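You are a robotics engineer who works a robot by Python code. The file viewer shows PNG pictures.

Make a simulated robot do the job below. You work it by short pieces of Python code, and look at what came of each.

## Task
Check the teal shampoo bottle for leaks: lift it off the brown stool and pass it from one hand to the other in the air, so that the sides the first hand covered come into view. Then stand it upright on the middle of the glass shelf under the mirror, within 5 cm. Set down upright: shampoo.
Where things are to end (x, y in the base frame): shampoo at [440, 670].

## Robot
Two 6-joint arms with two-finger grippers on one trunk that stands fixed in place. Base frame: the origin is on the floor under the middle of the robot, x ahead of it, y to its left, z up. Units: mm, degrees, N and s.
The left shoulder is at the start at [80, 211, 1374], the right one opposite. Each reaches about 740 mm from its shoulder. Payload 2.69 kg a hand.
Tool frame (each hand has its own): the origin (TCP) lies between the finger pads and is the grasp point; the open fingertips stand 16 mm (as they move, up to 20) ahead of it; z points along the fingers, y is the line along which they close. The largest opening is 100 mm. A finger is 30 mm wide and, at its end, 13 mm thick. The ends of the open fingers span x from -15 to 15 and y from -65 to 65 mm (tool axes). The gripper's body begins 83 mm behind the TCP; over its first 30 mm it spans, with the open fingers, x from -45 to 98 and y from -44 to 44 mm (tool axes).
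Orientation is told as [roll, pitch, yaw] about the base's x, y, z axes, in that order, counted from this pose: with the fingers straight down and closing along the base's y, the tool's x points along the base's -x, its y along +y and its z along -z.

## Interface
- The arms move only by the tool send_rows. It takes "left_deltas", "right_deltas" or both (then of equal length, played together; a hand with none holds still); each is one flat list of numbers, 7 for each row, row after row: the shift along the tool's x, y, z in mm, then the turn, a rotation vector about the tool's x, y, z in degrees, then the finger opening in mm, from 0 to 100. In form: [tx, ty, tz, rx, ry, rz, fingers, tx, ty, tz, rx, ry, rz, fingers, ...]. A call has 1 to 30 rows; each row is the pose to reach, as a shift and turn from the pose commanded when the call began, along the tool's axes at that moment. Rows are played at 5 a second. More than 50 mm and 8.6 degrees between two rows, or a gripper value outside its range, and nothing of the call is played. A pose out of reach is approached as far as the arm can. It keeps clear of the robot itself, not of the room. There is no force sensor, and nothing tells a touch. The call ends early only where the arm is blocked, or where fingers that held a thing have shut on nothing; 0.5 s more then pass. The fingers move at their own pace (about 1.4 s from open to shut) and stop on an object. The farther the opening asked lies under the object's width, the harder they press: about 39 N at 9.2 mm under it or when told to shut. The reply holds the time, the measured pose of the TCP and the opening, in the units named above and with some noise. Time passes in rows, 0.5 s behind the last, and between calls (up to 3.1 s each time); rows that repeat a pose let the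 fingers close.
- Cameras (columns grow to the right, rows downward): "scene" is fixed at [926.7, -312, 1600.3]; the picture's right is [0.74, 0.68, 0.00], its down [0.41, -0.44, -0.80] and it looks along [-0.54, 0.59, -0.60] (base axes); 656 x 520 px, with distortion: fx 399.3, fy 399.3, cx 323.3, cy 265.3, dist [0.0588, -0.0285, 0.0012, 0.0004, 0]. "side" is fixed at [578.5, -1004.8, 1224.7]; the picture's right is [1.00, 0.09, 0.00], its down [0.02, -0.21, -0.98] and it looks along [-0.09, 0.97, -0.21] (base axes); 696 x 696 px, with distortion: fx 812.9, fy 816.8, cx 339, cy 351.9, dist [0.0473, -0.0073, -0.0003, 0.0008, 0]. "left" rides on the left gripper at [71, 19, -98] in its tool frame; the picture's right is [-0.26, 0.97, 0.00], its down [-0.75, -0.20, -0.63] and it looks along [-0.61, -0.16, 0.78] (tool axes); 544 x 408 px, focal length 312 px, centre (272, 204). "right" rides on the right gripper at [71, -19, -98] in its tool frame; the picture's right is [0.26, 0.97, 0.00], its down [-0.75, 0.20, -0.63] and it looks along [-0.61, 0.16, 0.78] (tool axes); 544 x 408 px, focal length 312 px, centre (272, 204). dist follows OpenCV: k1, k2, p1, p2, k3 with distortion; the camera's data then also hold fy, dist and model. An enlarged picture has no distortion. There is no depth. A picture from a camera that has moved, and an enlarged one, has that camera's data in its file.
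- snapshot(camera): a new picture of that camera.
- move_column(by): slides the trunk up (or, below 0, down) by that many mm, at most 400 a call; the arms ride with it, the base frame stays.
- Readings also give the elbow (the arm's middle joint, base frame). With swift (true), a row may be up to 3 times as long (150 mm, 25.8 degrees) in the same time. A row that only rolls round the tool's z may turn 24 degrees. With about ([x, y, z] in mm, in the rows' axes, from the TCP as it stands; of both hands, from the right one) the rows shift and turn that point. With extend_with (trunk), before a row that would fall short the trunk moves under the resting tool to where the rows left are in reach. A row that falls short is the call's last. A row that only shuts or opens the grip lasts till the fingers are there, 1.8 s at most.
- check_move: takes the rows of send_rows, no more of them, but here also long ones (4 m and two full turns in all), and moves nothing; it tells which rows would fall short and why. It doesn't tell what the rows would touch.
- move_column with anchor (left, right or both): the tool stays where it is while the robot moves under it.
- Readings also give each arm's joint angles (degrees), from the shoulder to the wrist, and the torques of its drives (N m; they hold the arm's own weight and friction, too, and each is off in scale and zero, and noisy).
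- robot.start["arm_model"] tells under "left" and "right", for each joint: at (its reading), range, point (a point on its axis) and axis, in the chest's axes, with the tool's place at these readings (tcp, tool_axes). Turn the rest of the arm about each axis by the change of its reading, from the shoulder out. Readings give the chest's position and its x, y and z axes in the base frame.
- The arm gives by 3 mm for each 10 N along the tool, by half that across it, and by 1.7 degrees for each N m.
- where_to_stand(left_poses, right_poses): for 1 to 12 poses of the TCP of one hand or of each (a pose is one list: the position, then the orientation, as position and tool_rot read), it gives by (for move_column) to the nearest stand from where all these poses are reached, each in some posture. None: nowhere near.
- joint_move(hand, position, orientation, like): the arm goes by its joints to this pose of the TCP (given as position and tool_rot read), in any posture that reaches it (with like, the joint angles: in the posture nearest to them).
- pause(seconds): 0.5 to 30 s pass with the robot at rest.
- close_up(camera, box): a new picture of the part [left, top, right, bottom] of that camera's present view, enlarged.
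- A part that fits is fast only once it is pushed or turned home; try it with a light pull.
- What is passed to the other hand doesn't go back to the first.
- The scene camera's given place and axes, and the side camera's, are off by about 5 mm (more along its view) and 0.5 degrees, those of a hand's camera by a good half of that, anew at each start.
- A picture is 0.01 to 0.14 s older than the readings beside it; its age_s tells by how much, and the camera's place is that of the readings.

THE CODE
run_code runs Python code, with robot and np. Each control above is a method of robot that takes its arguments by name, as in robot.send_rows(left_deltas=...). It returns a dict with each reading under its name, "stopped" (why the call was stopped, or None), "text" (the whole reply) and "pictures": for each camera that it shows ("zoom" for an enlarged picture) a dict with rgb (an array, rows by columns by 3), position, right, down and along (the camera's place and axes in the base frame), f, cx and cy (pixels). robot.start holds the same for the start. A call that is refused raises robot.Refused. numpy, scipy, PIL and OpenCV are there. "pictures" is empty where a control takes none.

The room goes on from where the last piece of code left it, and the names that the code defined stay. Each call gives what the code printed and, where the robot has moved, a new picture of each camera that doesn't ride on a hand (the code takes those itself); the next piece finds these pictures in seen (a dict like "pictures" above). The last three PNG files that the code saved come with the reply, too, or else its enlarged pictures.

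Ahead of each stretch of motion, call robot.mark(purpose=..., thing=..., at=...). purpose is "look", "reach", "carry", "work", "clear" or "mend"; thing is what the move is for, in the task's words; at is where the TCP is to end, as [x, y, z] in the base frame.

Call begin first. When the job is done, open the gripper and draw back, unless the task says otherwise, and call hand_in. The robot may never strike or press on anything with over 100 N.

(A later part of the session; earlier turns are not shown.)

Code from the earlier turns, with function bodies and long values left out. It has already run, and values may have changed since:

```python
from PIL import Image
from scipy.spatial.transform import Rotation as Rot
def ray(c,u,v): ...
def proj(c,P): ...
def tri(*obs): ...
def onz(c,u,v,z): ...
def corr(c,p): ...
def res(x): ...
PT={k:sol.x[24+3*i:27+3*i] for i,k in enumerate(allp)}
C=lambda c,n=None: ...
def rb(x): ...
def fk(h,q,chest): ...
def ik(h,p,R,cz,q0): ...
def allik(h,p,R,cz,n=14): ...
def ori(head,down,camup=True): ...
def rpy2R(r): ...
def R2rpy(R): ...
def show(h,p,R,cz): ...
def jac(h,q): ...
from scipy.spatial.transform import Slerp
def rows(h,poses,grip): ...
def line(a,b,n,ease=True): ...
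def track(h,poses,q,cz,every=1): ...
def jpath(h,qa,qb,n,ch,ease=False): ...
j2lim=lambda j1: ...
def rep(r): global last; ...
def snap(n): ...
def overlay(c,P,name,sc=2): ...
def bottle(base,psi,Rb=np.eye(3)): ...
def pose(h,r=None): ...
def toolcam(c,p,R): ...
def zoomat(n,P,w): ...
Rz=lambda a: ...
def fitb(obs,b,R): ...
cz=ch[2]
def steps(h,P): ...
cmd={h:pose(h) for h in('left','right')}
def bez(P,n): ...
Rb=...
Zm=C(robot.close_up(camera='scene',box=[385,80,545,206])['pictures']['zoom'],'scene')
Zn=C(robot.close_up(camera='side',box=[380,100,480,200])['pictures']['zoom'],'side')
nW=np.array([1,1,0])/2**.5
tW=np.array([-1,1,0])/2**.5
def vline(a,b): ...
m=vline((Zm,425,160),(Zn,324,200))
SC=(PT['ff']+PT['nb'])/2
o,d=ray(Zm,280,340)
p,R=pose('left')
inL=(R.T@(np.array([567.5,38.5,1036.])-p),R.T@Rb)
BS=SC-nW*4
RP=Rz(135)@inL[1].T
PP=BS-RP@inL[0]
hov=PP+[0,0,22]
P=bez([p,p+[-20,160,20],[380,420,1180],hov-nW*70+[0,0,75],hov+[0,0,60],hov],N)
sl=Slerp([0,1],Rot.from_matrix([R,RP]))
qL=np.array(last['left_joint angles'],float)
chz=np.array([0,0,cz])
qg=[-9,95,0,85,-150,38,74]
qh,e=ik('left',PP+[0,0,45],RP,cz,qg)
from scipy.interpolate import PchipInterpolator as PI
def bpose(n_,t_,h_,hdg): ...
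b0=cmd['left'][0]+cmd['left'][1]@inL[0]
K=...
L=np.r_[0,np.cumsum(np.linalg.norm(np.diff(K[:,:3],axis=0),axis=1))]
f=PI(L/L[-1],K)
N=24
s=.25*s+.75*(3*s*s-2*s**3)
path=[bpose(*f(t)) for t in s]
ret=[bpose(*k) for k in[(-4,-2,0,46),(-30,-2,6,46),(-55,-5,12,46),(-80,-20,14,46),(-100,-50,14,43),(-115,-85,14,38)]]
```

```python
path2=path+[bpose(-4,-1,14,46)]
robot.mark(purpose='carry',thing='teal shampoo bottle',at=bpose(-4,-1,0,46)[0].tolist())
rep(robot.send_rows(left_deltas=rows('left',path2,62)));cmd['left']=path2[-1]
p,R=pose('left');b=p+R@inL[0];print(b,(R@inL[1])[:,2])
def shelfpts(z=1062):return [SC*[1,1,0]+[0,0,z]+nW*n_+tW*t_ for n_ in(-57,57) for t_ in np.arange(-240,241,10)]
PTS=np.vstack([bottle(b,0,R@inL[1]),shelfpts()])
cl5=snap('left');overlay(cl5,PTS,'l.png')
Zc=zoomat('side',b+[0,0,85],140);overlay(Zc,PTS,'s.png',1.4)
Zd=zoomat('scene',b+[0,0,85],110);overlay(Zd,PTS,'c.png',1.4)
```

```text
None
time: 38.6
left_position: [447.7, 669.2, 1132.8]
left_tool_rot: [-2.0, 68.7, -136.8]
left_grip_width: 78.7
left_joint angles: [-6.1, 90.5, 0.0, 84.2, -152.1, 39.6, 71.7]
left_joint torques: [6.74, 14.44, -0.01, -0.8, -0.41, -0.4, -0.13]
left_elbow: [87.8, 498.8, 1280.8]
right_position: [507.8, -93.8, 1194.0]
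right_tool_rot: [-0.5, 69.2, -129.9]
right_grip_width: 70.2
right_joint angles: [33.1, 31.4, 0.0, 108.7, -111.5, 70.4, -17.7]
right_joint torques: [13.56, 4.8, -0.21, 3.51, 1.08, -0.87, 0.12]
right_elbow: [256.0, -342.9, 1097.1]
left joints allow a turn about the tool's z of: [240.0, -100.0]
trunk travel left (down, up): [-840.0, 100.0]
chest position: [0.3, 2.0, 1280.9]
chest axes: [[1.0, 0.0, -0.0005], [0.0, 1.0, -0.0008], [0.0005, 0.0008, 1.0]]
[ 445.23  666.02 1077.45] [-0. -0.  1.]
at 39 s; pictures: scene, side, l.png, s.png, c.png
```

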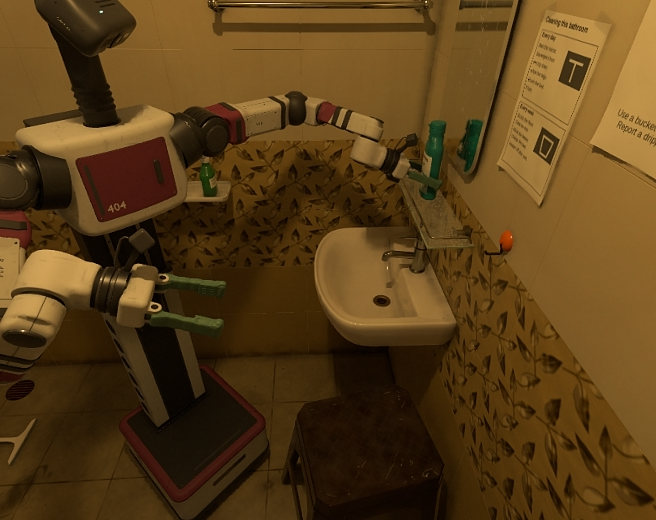

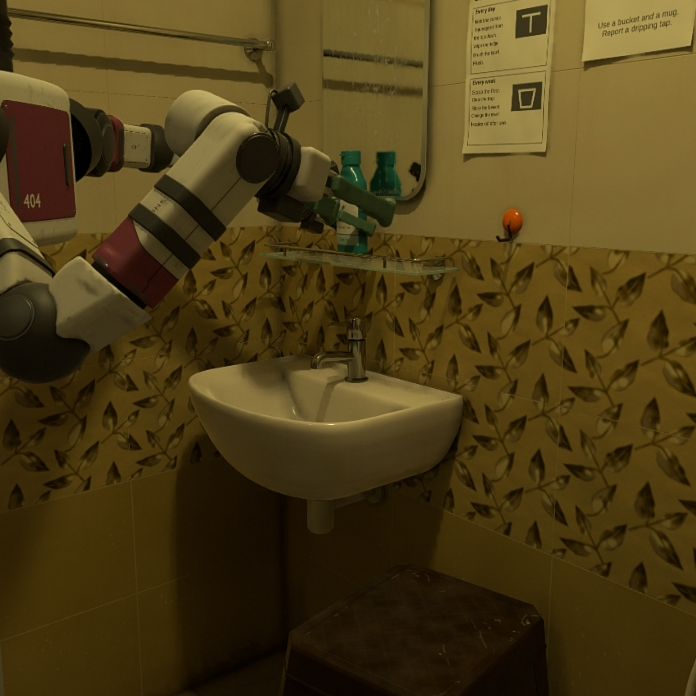

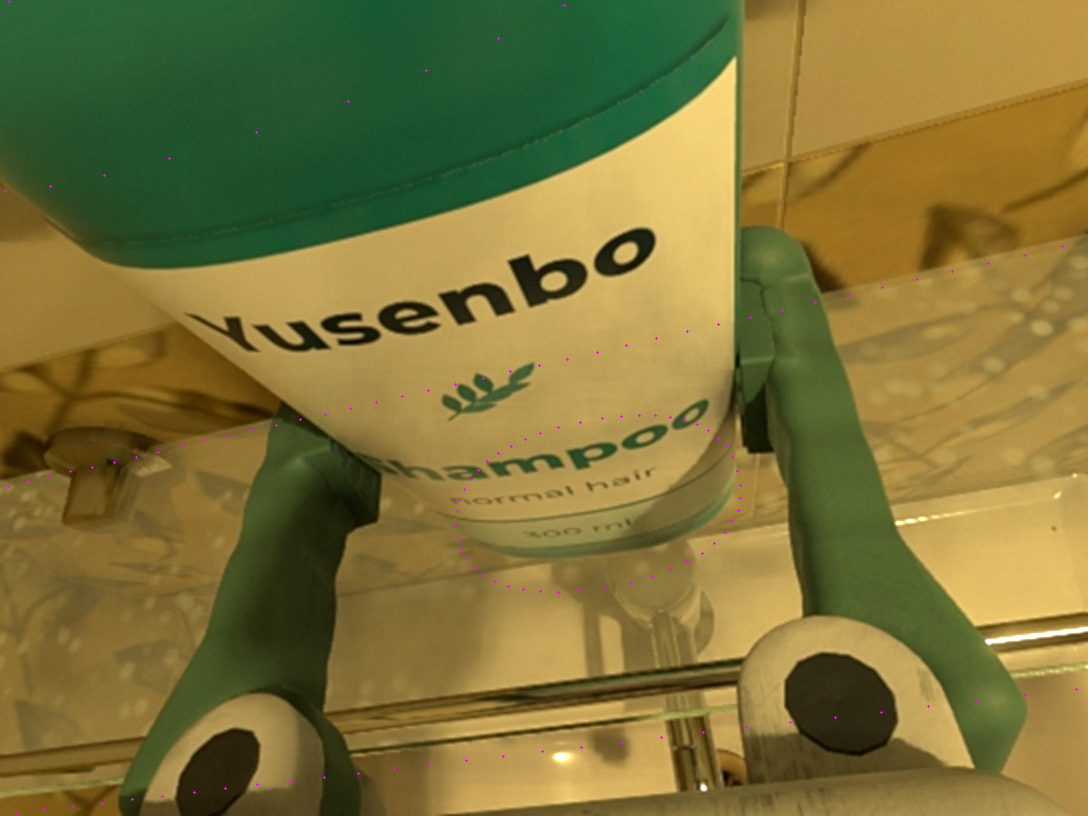

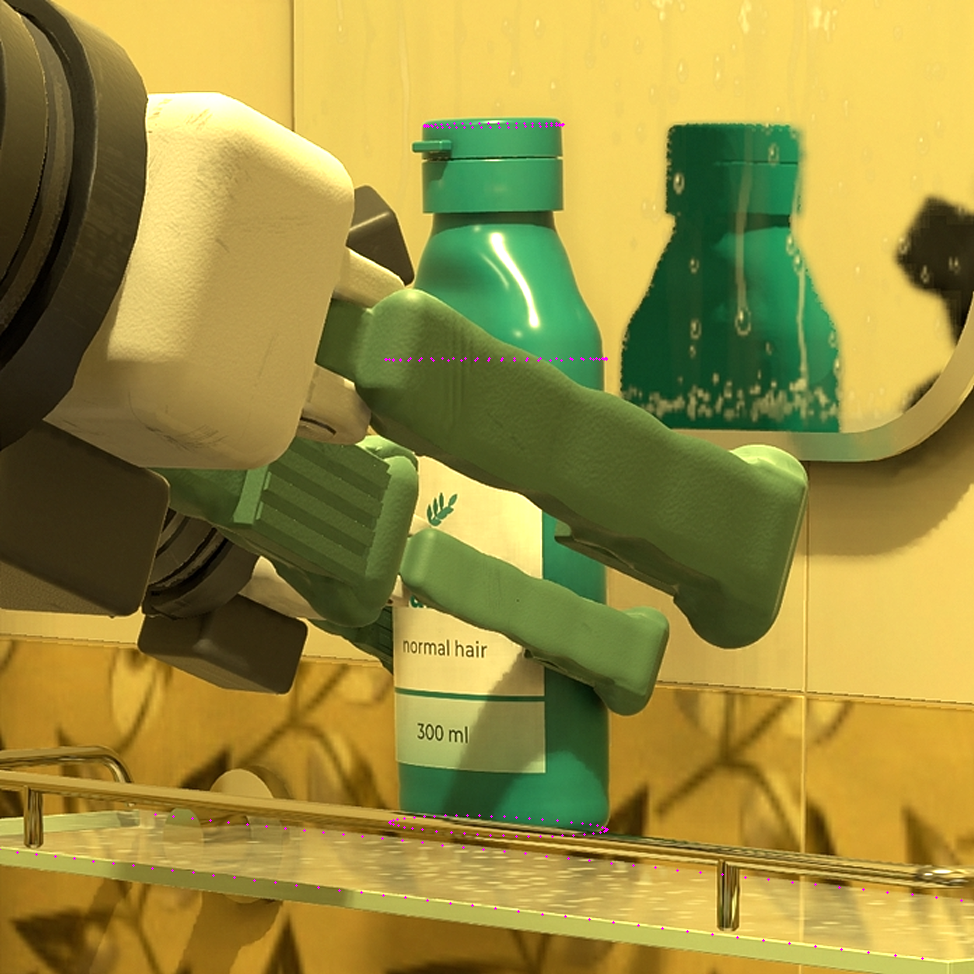

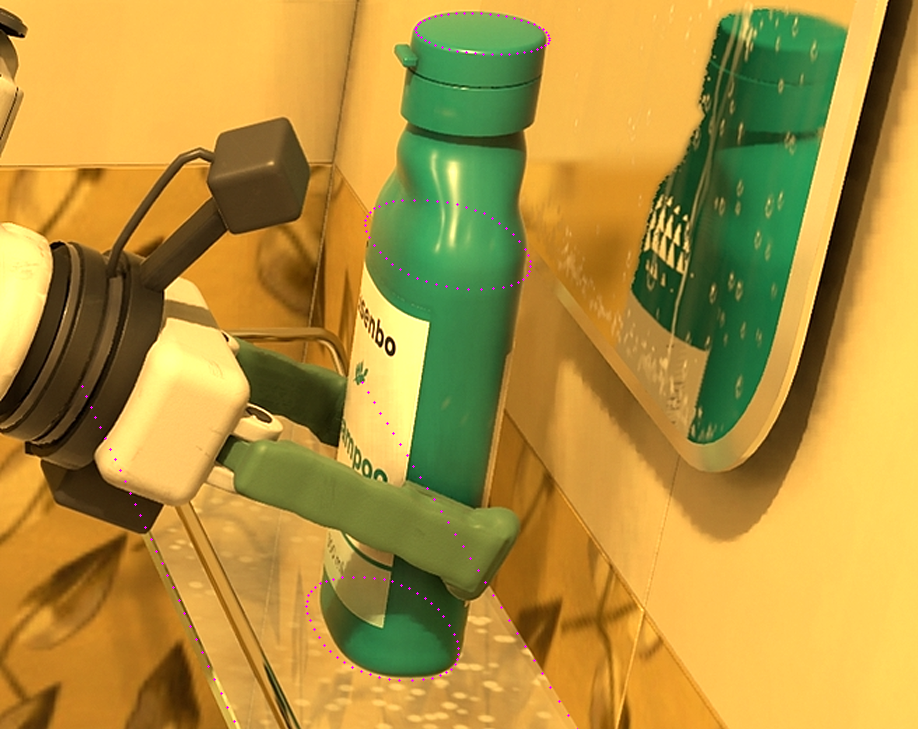

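```python
p,R=cmd['left']
tgt=(p+[0,0,-16]-nW*1+tW*2,Rot.from_rotvec(tW*np.radians(.6)).as_matrix()@R)
rep(robot.send_rows(left_deltas=rows('left',line((p,R),tgt,4),62)));cmd['left']=tgt
p,R=pose('left');b=p+R@inL[0];print(b)
PTS=np.vstack([bottle(b,0,R@inL[1]),shelfpts()])
cl6=snap('left');Image.fromarray(np.hstack([cl5['rgb'],cl6['rgb']])).save('l.png')
Zc2=zoomat('side',b+[0,0,85],140);overlay(Zc2,PTS,'s.png',1.4)
Zd2=zoomat('scene',b+[0,0,85],110);overlay(Zd2,PTS,'c.png',1.4)
```

```text
None
time: 39.8
left_position: [445.5, 670.1, 1119.9]
left_tool_rot: [-2.5, 68.4, -137.5]
left_grip_width: 78.7
left_joint angles: [-5.8, 87.9, 0.0, 83.2, -153.6, 39.0, 70.3]
left_joint torques: [3.19, 11.3, 0.41, 0.15, 0.58, 0.03, -0.09]
left_elbow: [85.5, 499.4, 1269.7]
right_position: [506.5, -95.2, 1194.7]
right_tool_rot: [-0.5, 69.3, -130.0]
right_grip_width: 70.2
right_joint angles: [33.1, 31.4, 0.0, 108.7, -111.5, 70.4, -17.7]
right_joint torques: [13.14, 4.19, -0.14, 3.63, 1.08, -0.89, 0.11]
right_elbow: [256.0, -342.9, 1097.1]
left joints allow a turn about the tool's z of: [240.0, -100.0]
trunk travel left (down, up): [-840.0, 100.0]
chest position: [0.2, -0.9, 1281.9]
chest axes: [[1.0, 0.0, 0.0004], [0.0, 1.0, 0.0007], [-0.0004, -0.0007, 1.0]]
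[ 442.68  666.87 1064.57]
at 40 s; pictures: scene, side, l.png, s.png, c.png
```

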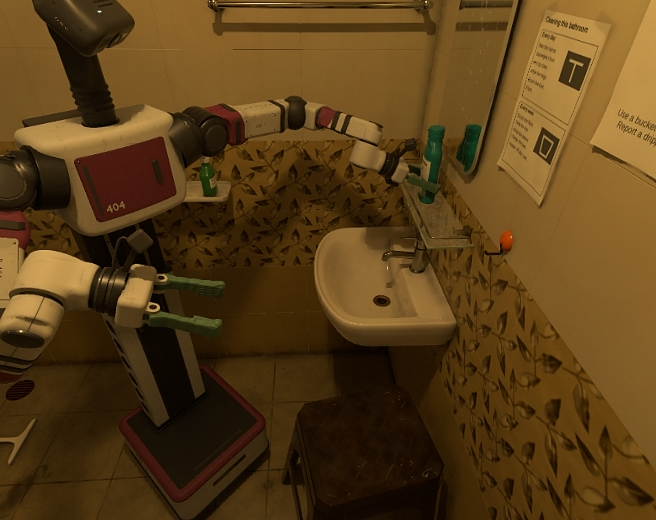

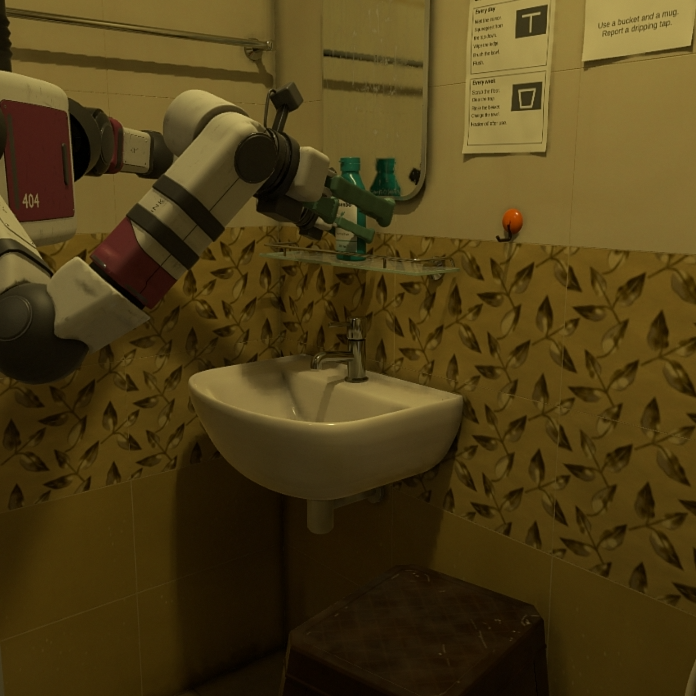

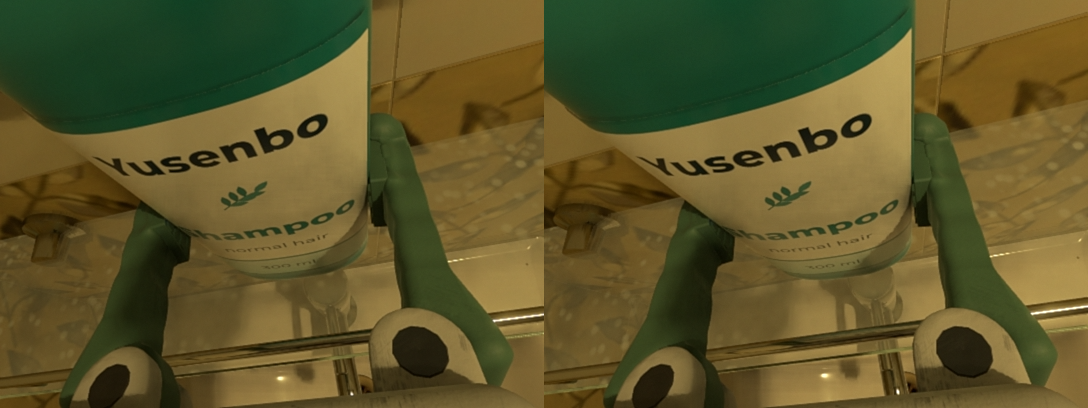

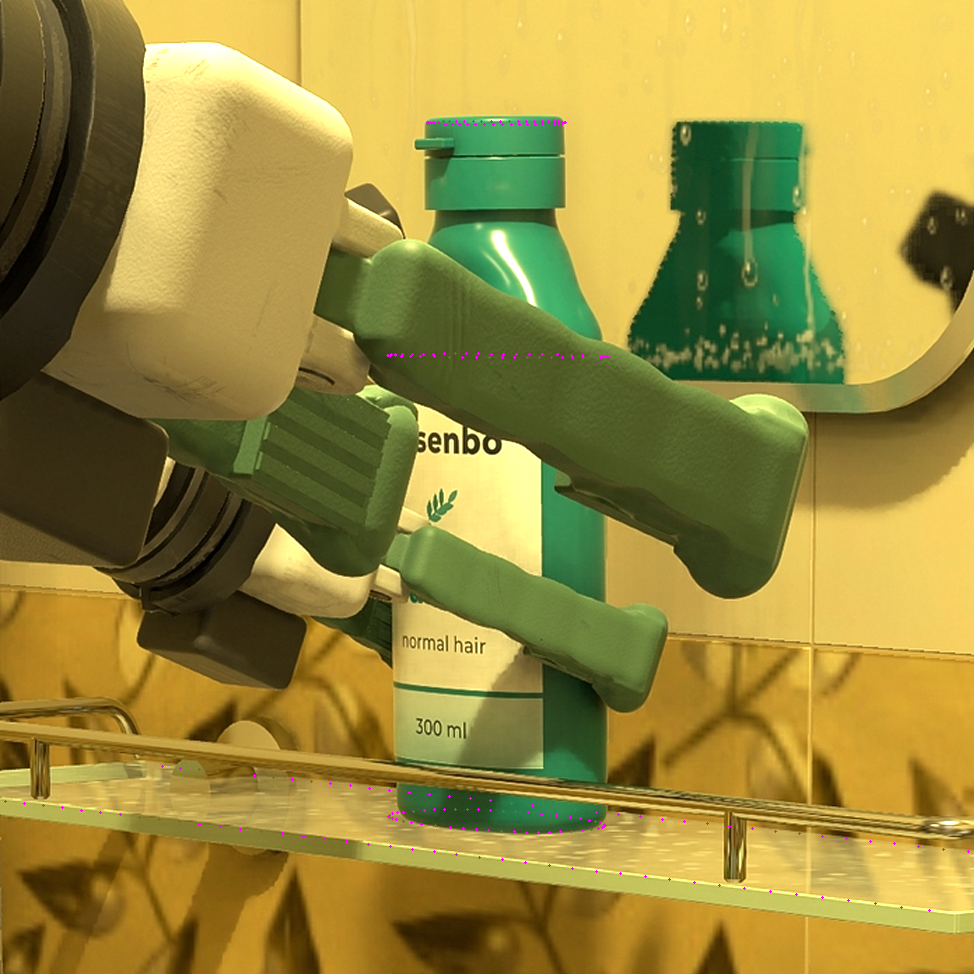

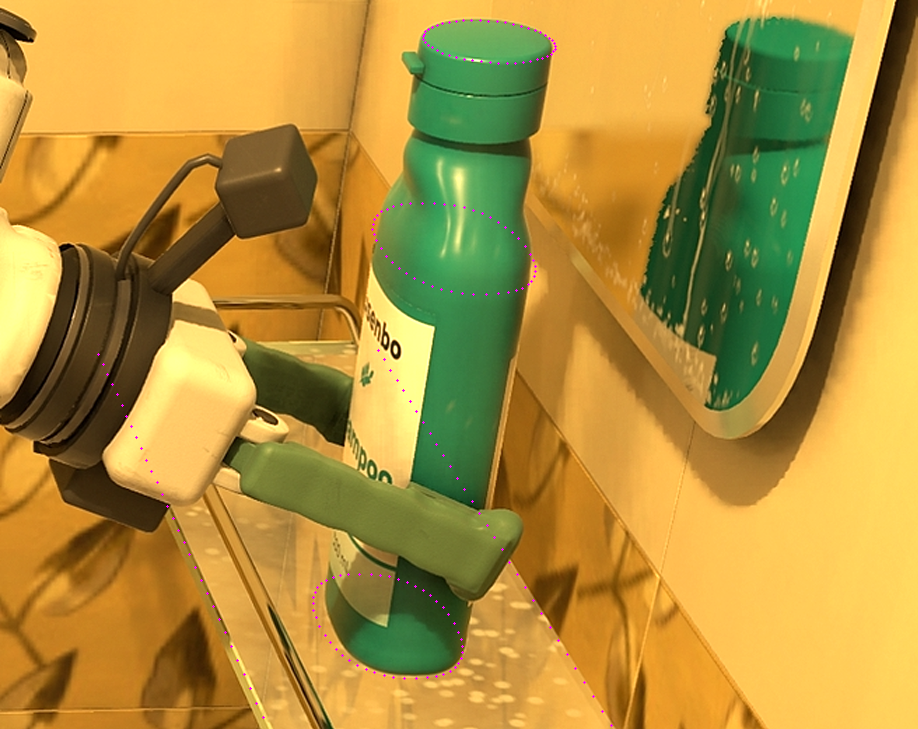

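```python
p,R=cmd['left']
K=np.array([[0,0,0,0,0],[-28,0,8,0,1],[-56,-2,15,0,3],[-82,-18,17,0,5],[-108,-55,15,-4,6],[-130,-100,10,-12,6]],float)
L=np.r_[0,np.cumsum(np.linalg.norm(np.diff(K[:,:3],axis=0),axis=1))];f=PI(L/L[-1],K)
N=10;s=np.arange(1,N+1)/N;s=.3*s+.7*(3*s*s-2*s**3)
path=[(p,R)]+[(p+nW*k[0]+tW*k[1]+[0,0,k[2]],Rz(k[3])@Rot.from_rotvec(tW*np.radians(k[4])).as_matrix()@R) for k in f(s)]
track('left',path,np.array(last['left_joint angles']),cz)
d=rows('left',path,100)
t=robot.check_move(left_deltas=d)['text'];print(t)
if 'would fall short' not in t:
    robot.mark(purpose='clear',thing='teal shampoo bottle',at=path[-1][0].tolist())
    rep(robot.send_rows(left_deltas=d))
    cl7=snap('left');overlay(cl7,PTS,'l.png',1.5)
    Zc3=zoomat('side',b+[0,0,85],140);overlay(Zc3,PTS,'s.png',1)
    Zd3=zoomat('scene',b+[0,0,85],110);overlay(Zd3,PTS,'c.png',1)
```

```text
[ 441.  669. 1115.] [  -7.   89.    0.   84. -154.   40.   72.] 0.0 -0.204 el [  84.  500. 1271.]
[ 435.  663. 1118.] [ -10.   91.    0.   87. -154.   41.   77.] 0.0 -0.197 el [  80.  501. 1284.]
[ 424.  652. 1122.] [ -15.   97.    0.   92. -155.   42.   85.] 0.0 -0.171 el [  78.  499. 1309.]
[ 411.  638. 1128.] [ -23.  106.    0.   98. -155.   43.   99.] 0.0 -0.11 el [  85.  491. 1352.]
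[ 399.  620. 1131.] [ -37.  123.    0.  104. -159.   43.  125.] 2.1 0.0 el [ 129.  461. 1411.]
[ 396.  595. 1132.] [ -35.  124.    0.  109. -156.   47.  124.] 4.5 0.0 el [ 130.  458. 1417.]
[ 399.  571. 1131.] [ -33.  125.    0.  113. -156.   49.  124.] 2.4 0.0 el [ 132.  454. 1422.]
[ 405.  548. 1130.] [ -27.  120.    0.  117. -154.   52.  115.] 0.0 -0.039 el [ 114.  467. 1407.]
[ 411.  529. 1128.] [ -21.  113.    0.  119. -154.   54.  106.] 0.0 -0.077 el [  99.  480. 1383.]
[ 416.  515. 1126.] [ -18.  109.    0.  121. -154.   55.  101.] 0.0 -0.096 el [  93.  486. 1368.]
[ 420.  506. 1125.] [ -17.  107.    0.  121. -154.   55.   98.] 0.0 -0.106 el [  91.  489. 1360.]
left hand would fall short: row 6, 7 (row 6: the arm can't take that pose from this posture; short by 17.0 mm and 1.0 degrees; another posture of the arm reaches the last pose; with extend_with the robot looks for a place from which the rows are in reach)
at 40 s; pictures: scene, side
```

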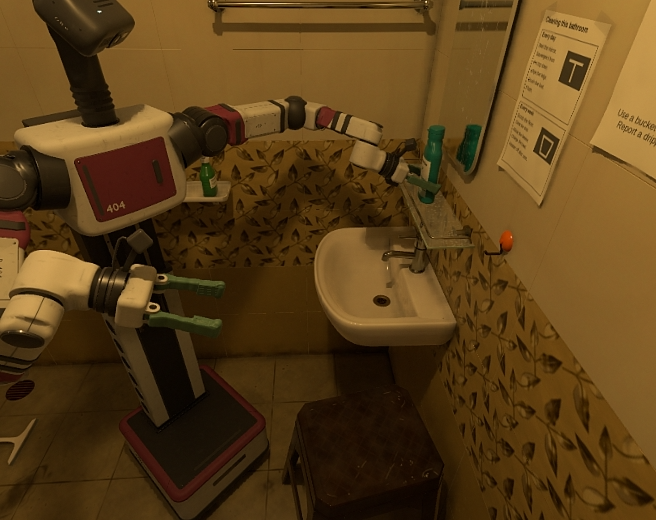

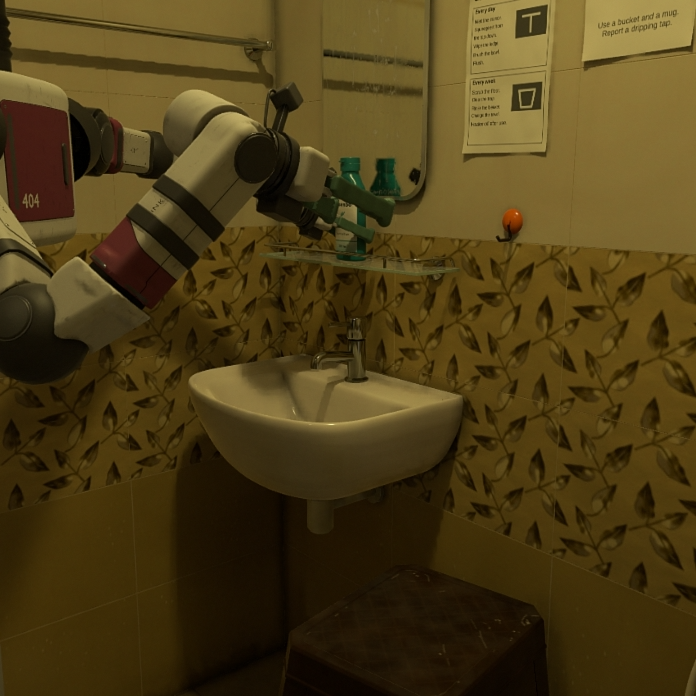

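```python
K=np.array([[0,0,0,0,0],[-28,0,7,1,0],[-55,-5,12,3,1],[-78,-28,13,3,2],[-100,-70,10,-2,2],[-128,-125,2,-11,2]],float)
L=np.r_[0,np.cumsum(np.linalg.norm(np.diff(K[:,:3],axis=0),axis=1))];f=PI(L/L[-1],K)
path=[(p,R)]+[(p+nW*k[0]+tW*k[1]+[0,0,k[2]],Rz(k[3])@Rot.from_rotvec(tW*np.radians(k[4])).as_matrix()@R) for k in f(s)]
track('left',path,np.array(last['left_joint angles']),cz)
d=rows('left',path,100)
t=robot.check_move(left_deltas=d)['text'];print(t)
if 'would fall short' not in t:
    robot.mark(purpose='clear',thing='teal shampoo bottle',at=path[-1][0].tolist())
    rep(robot.send_rows(left_deltas=d))
    cl7=snap('left');overlay(cl7,PTS,'l.png',1.5)
    Zc3=zoomat('side',b+[0,0,85],140);overlay(Zc3,PTS,'s.png',1)
    Zd3=zoomat('scene',b+[0,0,85],110);overlay(Zd3,PTS,'c.png',1)
```

```text
[ 441.  669. 1115.] [  -7.   89.    0.   84. -154.   40.   72.] 0.0 -0.204 el [  84.  500. 1271.]
[ 434.  662. 1118.] [ -10.   91.    0.   88. -155.   42.   78.] 0.0 -0.199 el [  80.  501. 1284.]
[ 423.  651. 1122.] [ -15.   96.    0.   94. -157.   44.   87.] 0.0 -0.179 el [  78.  500. 1307.]
[ 410.  634. 1126.] [ -19.  102.    0.  100. -157.   49.   97.] 0.0 -0.143 el [  81.  495. 1336.]
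[ 404.  611. 1128.] [ -21.  106.    0.  106. -156.   54.  102.] 0.0 -0.119 el [  87.  491. 1353.]
[ 408.  584. 1128.] [ -16.  102.    0.  111. -156.   61.   98.] 0.0 -0.142 el [  84.  495. 1337.]
[ 416.  559. 1126.] [ -13.   99.    0.  115. -157.   63.   94.] 0.0 -0.161 el [  83.  498. 1321.]
[ 424.  535. 1124.] [ -10.   95.    0.  118. -158.   65.   91.] 0.0 -0.178 el [  84.  500. 1305.]
[ 431.  515. 1121.] [  -8.   92.    0.  121. -159.   67.   87.] 0.0 -0.192 el [  84.  500. 1289.]
[ 436.  499. 1119.] [  -6.   90.    0.  122. -159.   67.   84.] 0.0 -0.201 el [  85.  501. 1277.]
[ 439.  490. 1117.] [  -6.   88.    0.  123. -160.   67.   82.] 0.0 -0.207 el [  86.  500. 1270.]
every row is in reach
None
time: 43.2
left_position: [443.4, 489.8, 1119.0]
left_tool_rot: [-2.2, 65.9, -147.8]
left_grip_width: 99.6
left_joint angles: [-4.8, 87.6, 0.0, 122.2, -159.2, 66.6, 81.0]
left_joint torques: [5.04, 10.41, 0.03, -0.63, -0.52, -0.2, -0.06]
left_elbow: [86.8, 501.6, 1267.3]
right_position: [506.4, -94.9, 1196.4]
right_tool_rot: [-0.5, 69.2, -130.0]
right_grip_width: 70.2
right_joint angles: [33.1, 31.4, 0.0, 108.7, -111.5, 70.4, -17.7]
right_joint torques: [13.36, 4.95, -0.08, 3.56, 1.1, -0.86, 0.1]
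right_elbow: [256.0, -342.9, 1097.1]
left joints allow a turn about the tool's z of: [250.0, -90.0]
trunk travel left (down, up): [-840.0, 100.0]
chest position: [0.6, 0.0, 1281.0]
chest axes: [[1.0, 0.0, -0.0002], [0.0, 1.0, -0.0001], [0.0002, 0.0001, 1.0]]
at 43 s; pictures: scene, side, l.png, s.png, c.png
```

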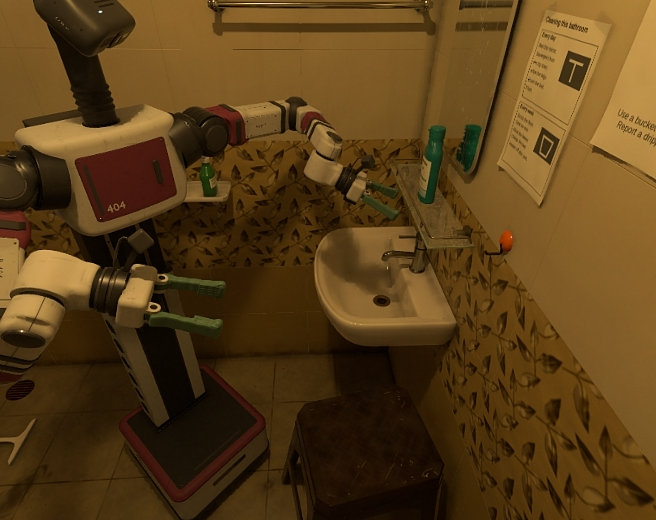

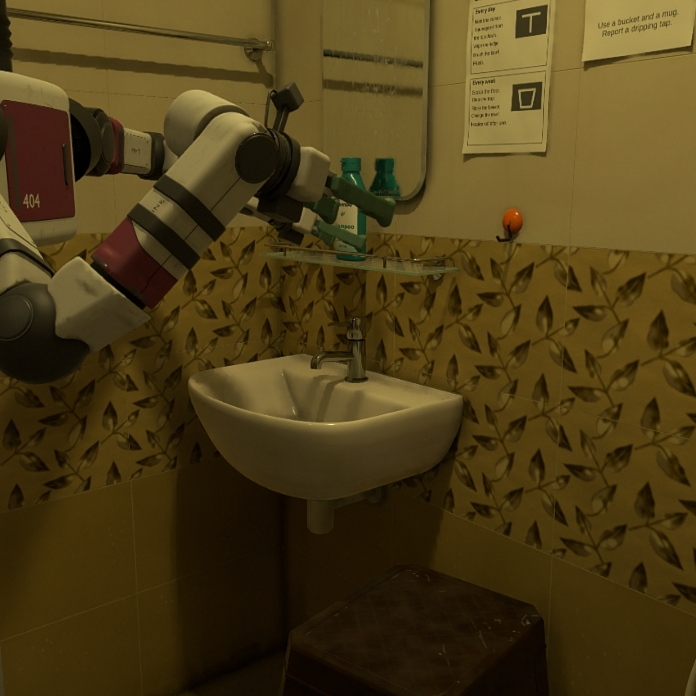

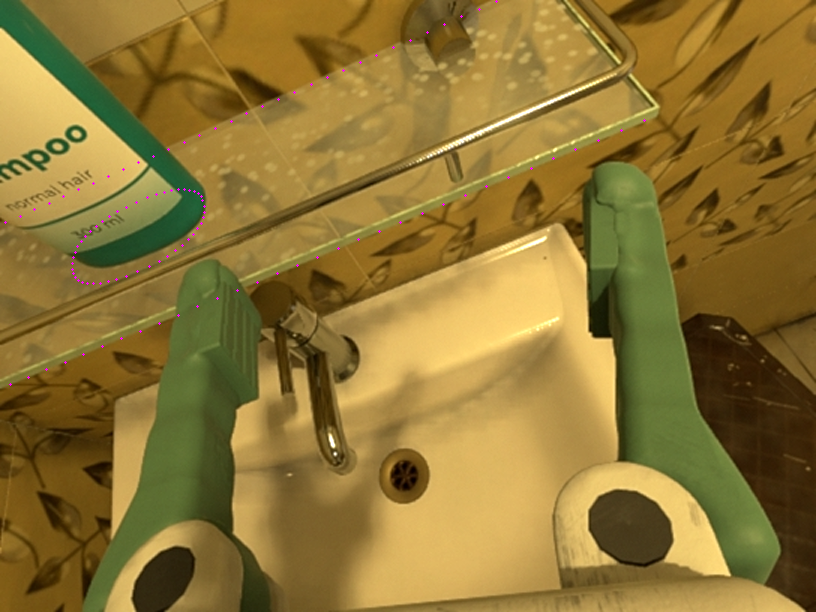

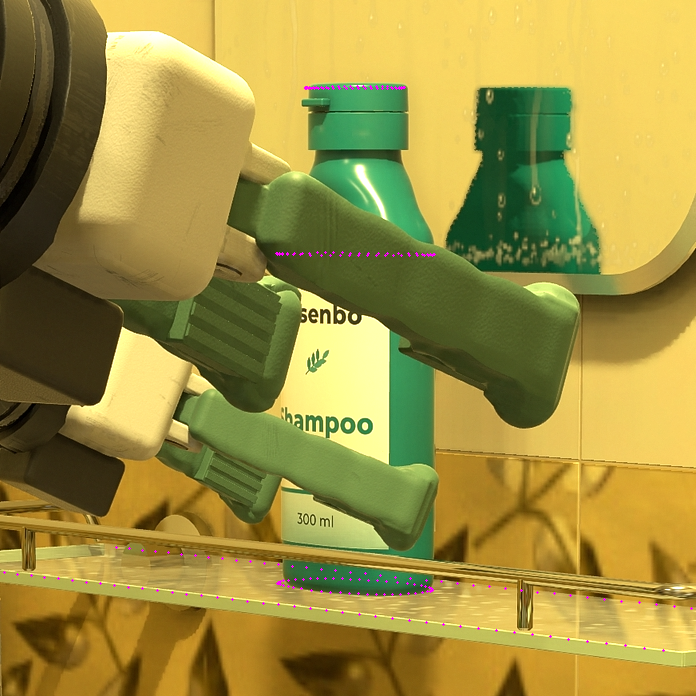

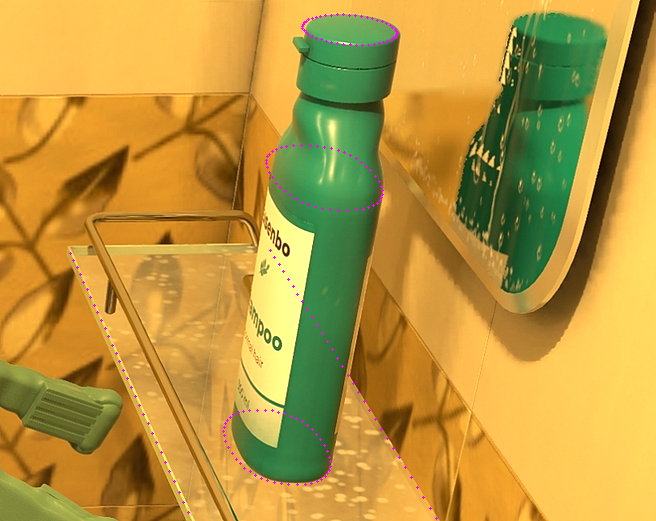

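Request:
hand_in()

```text
Handed in.
```

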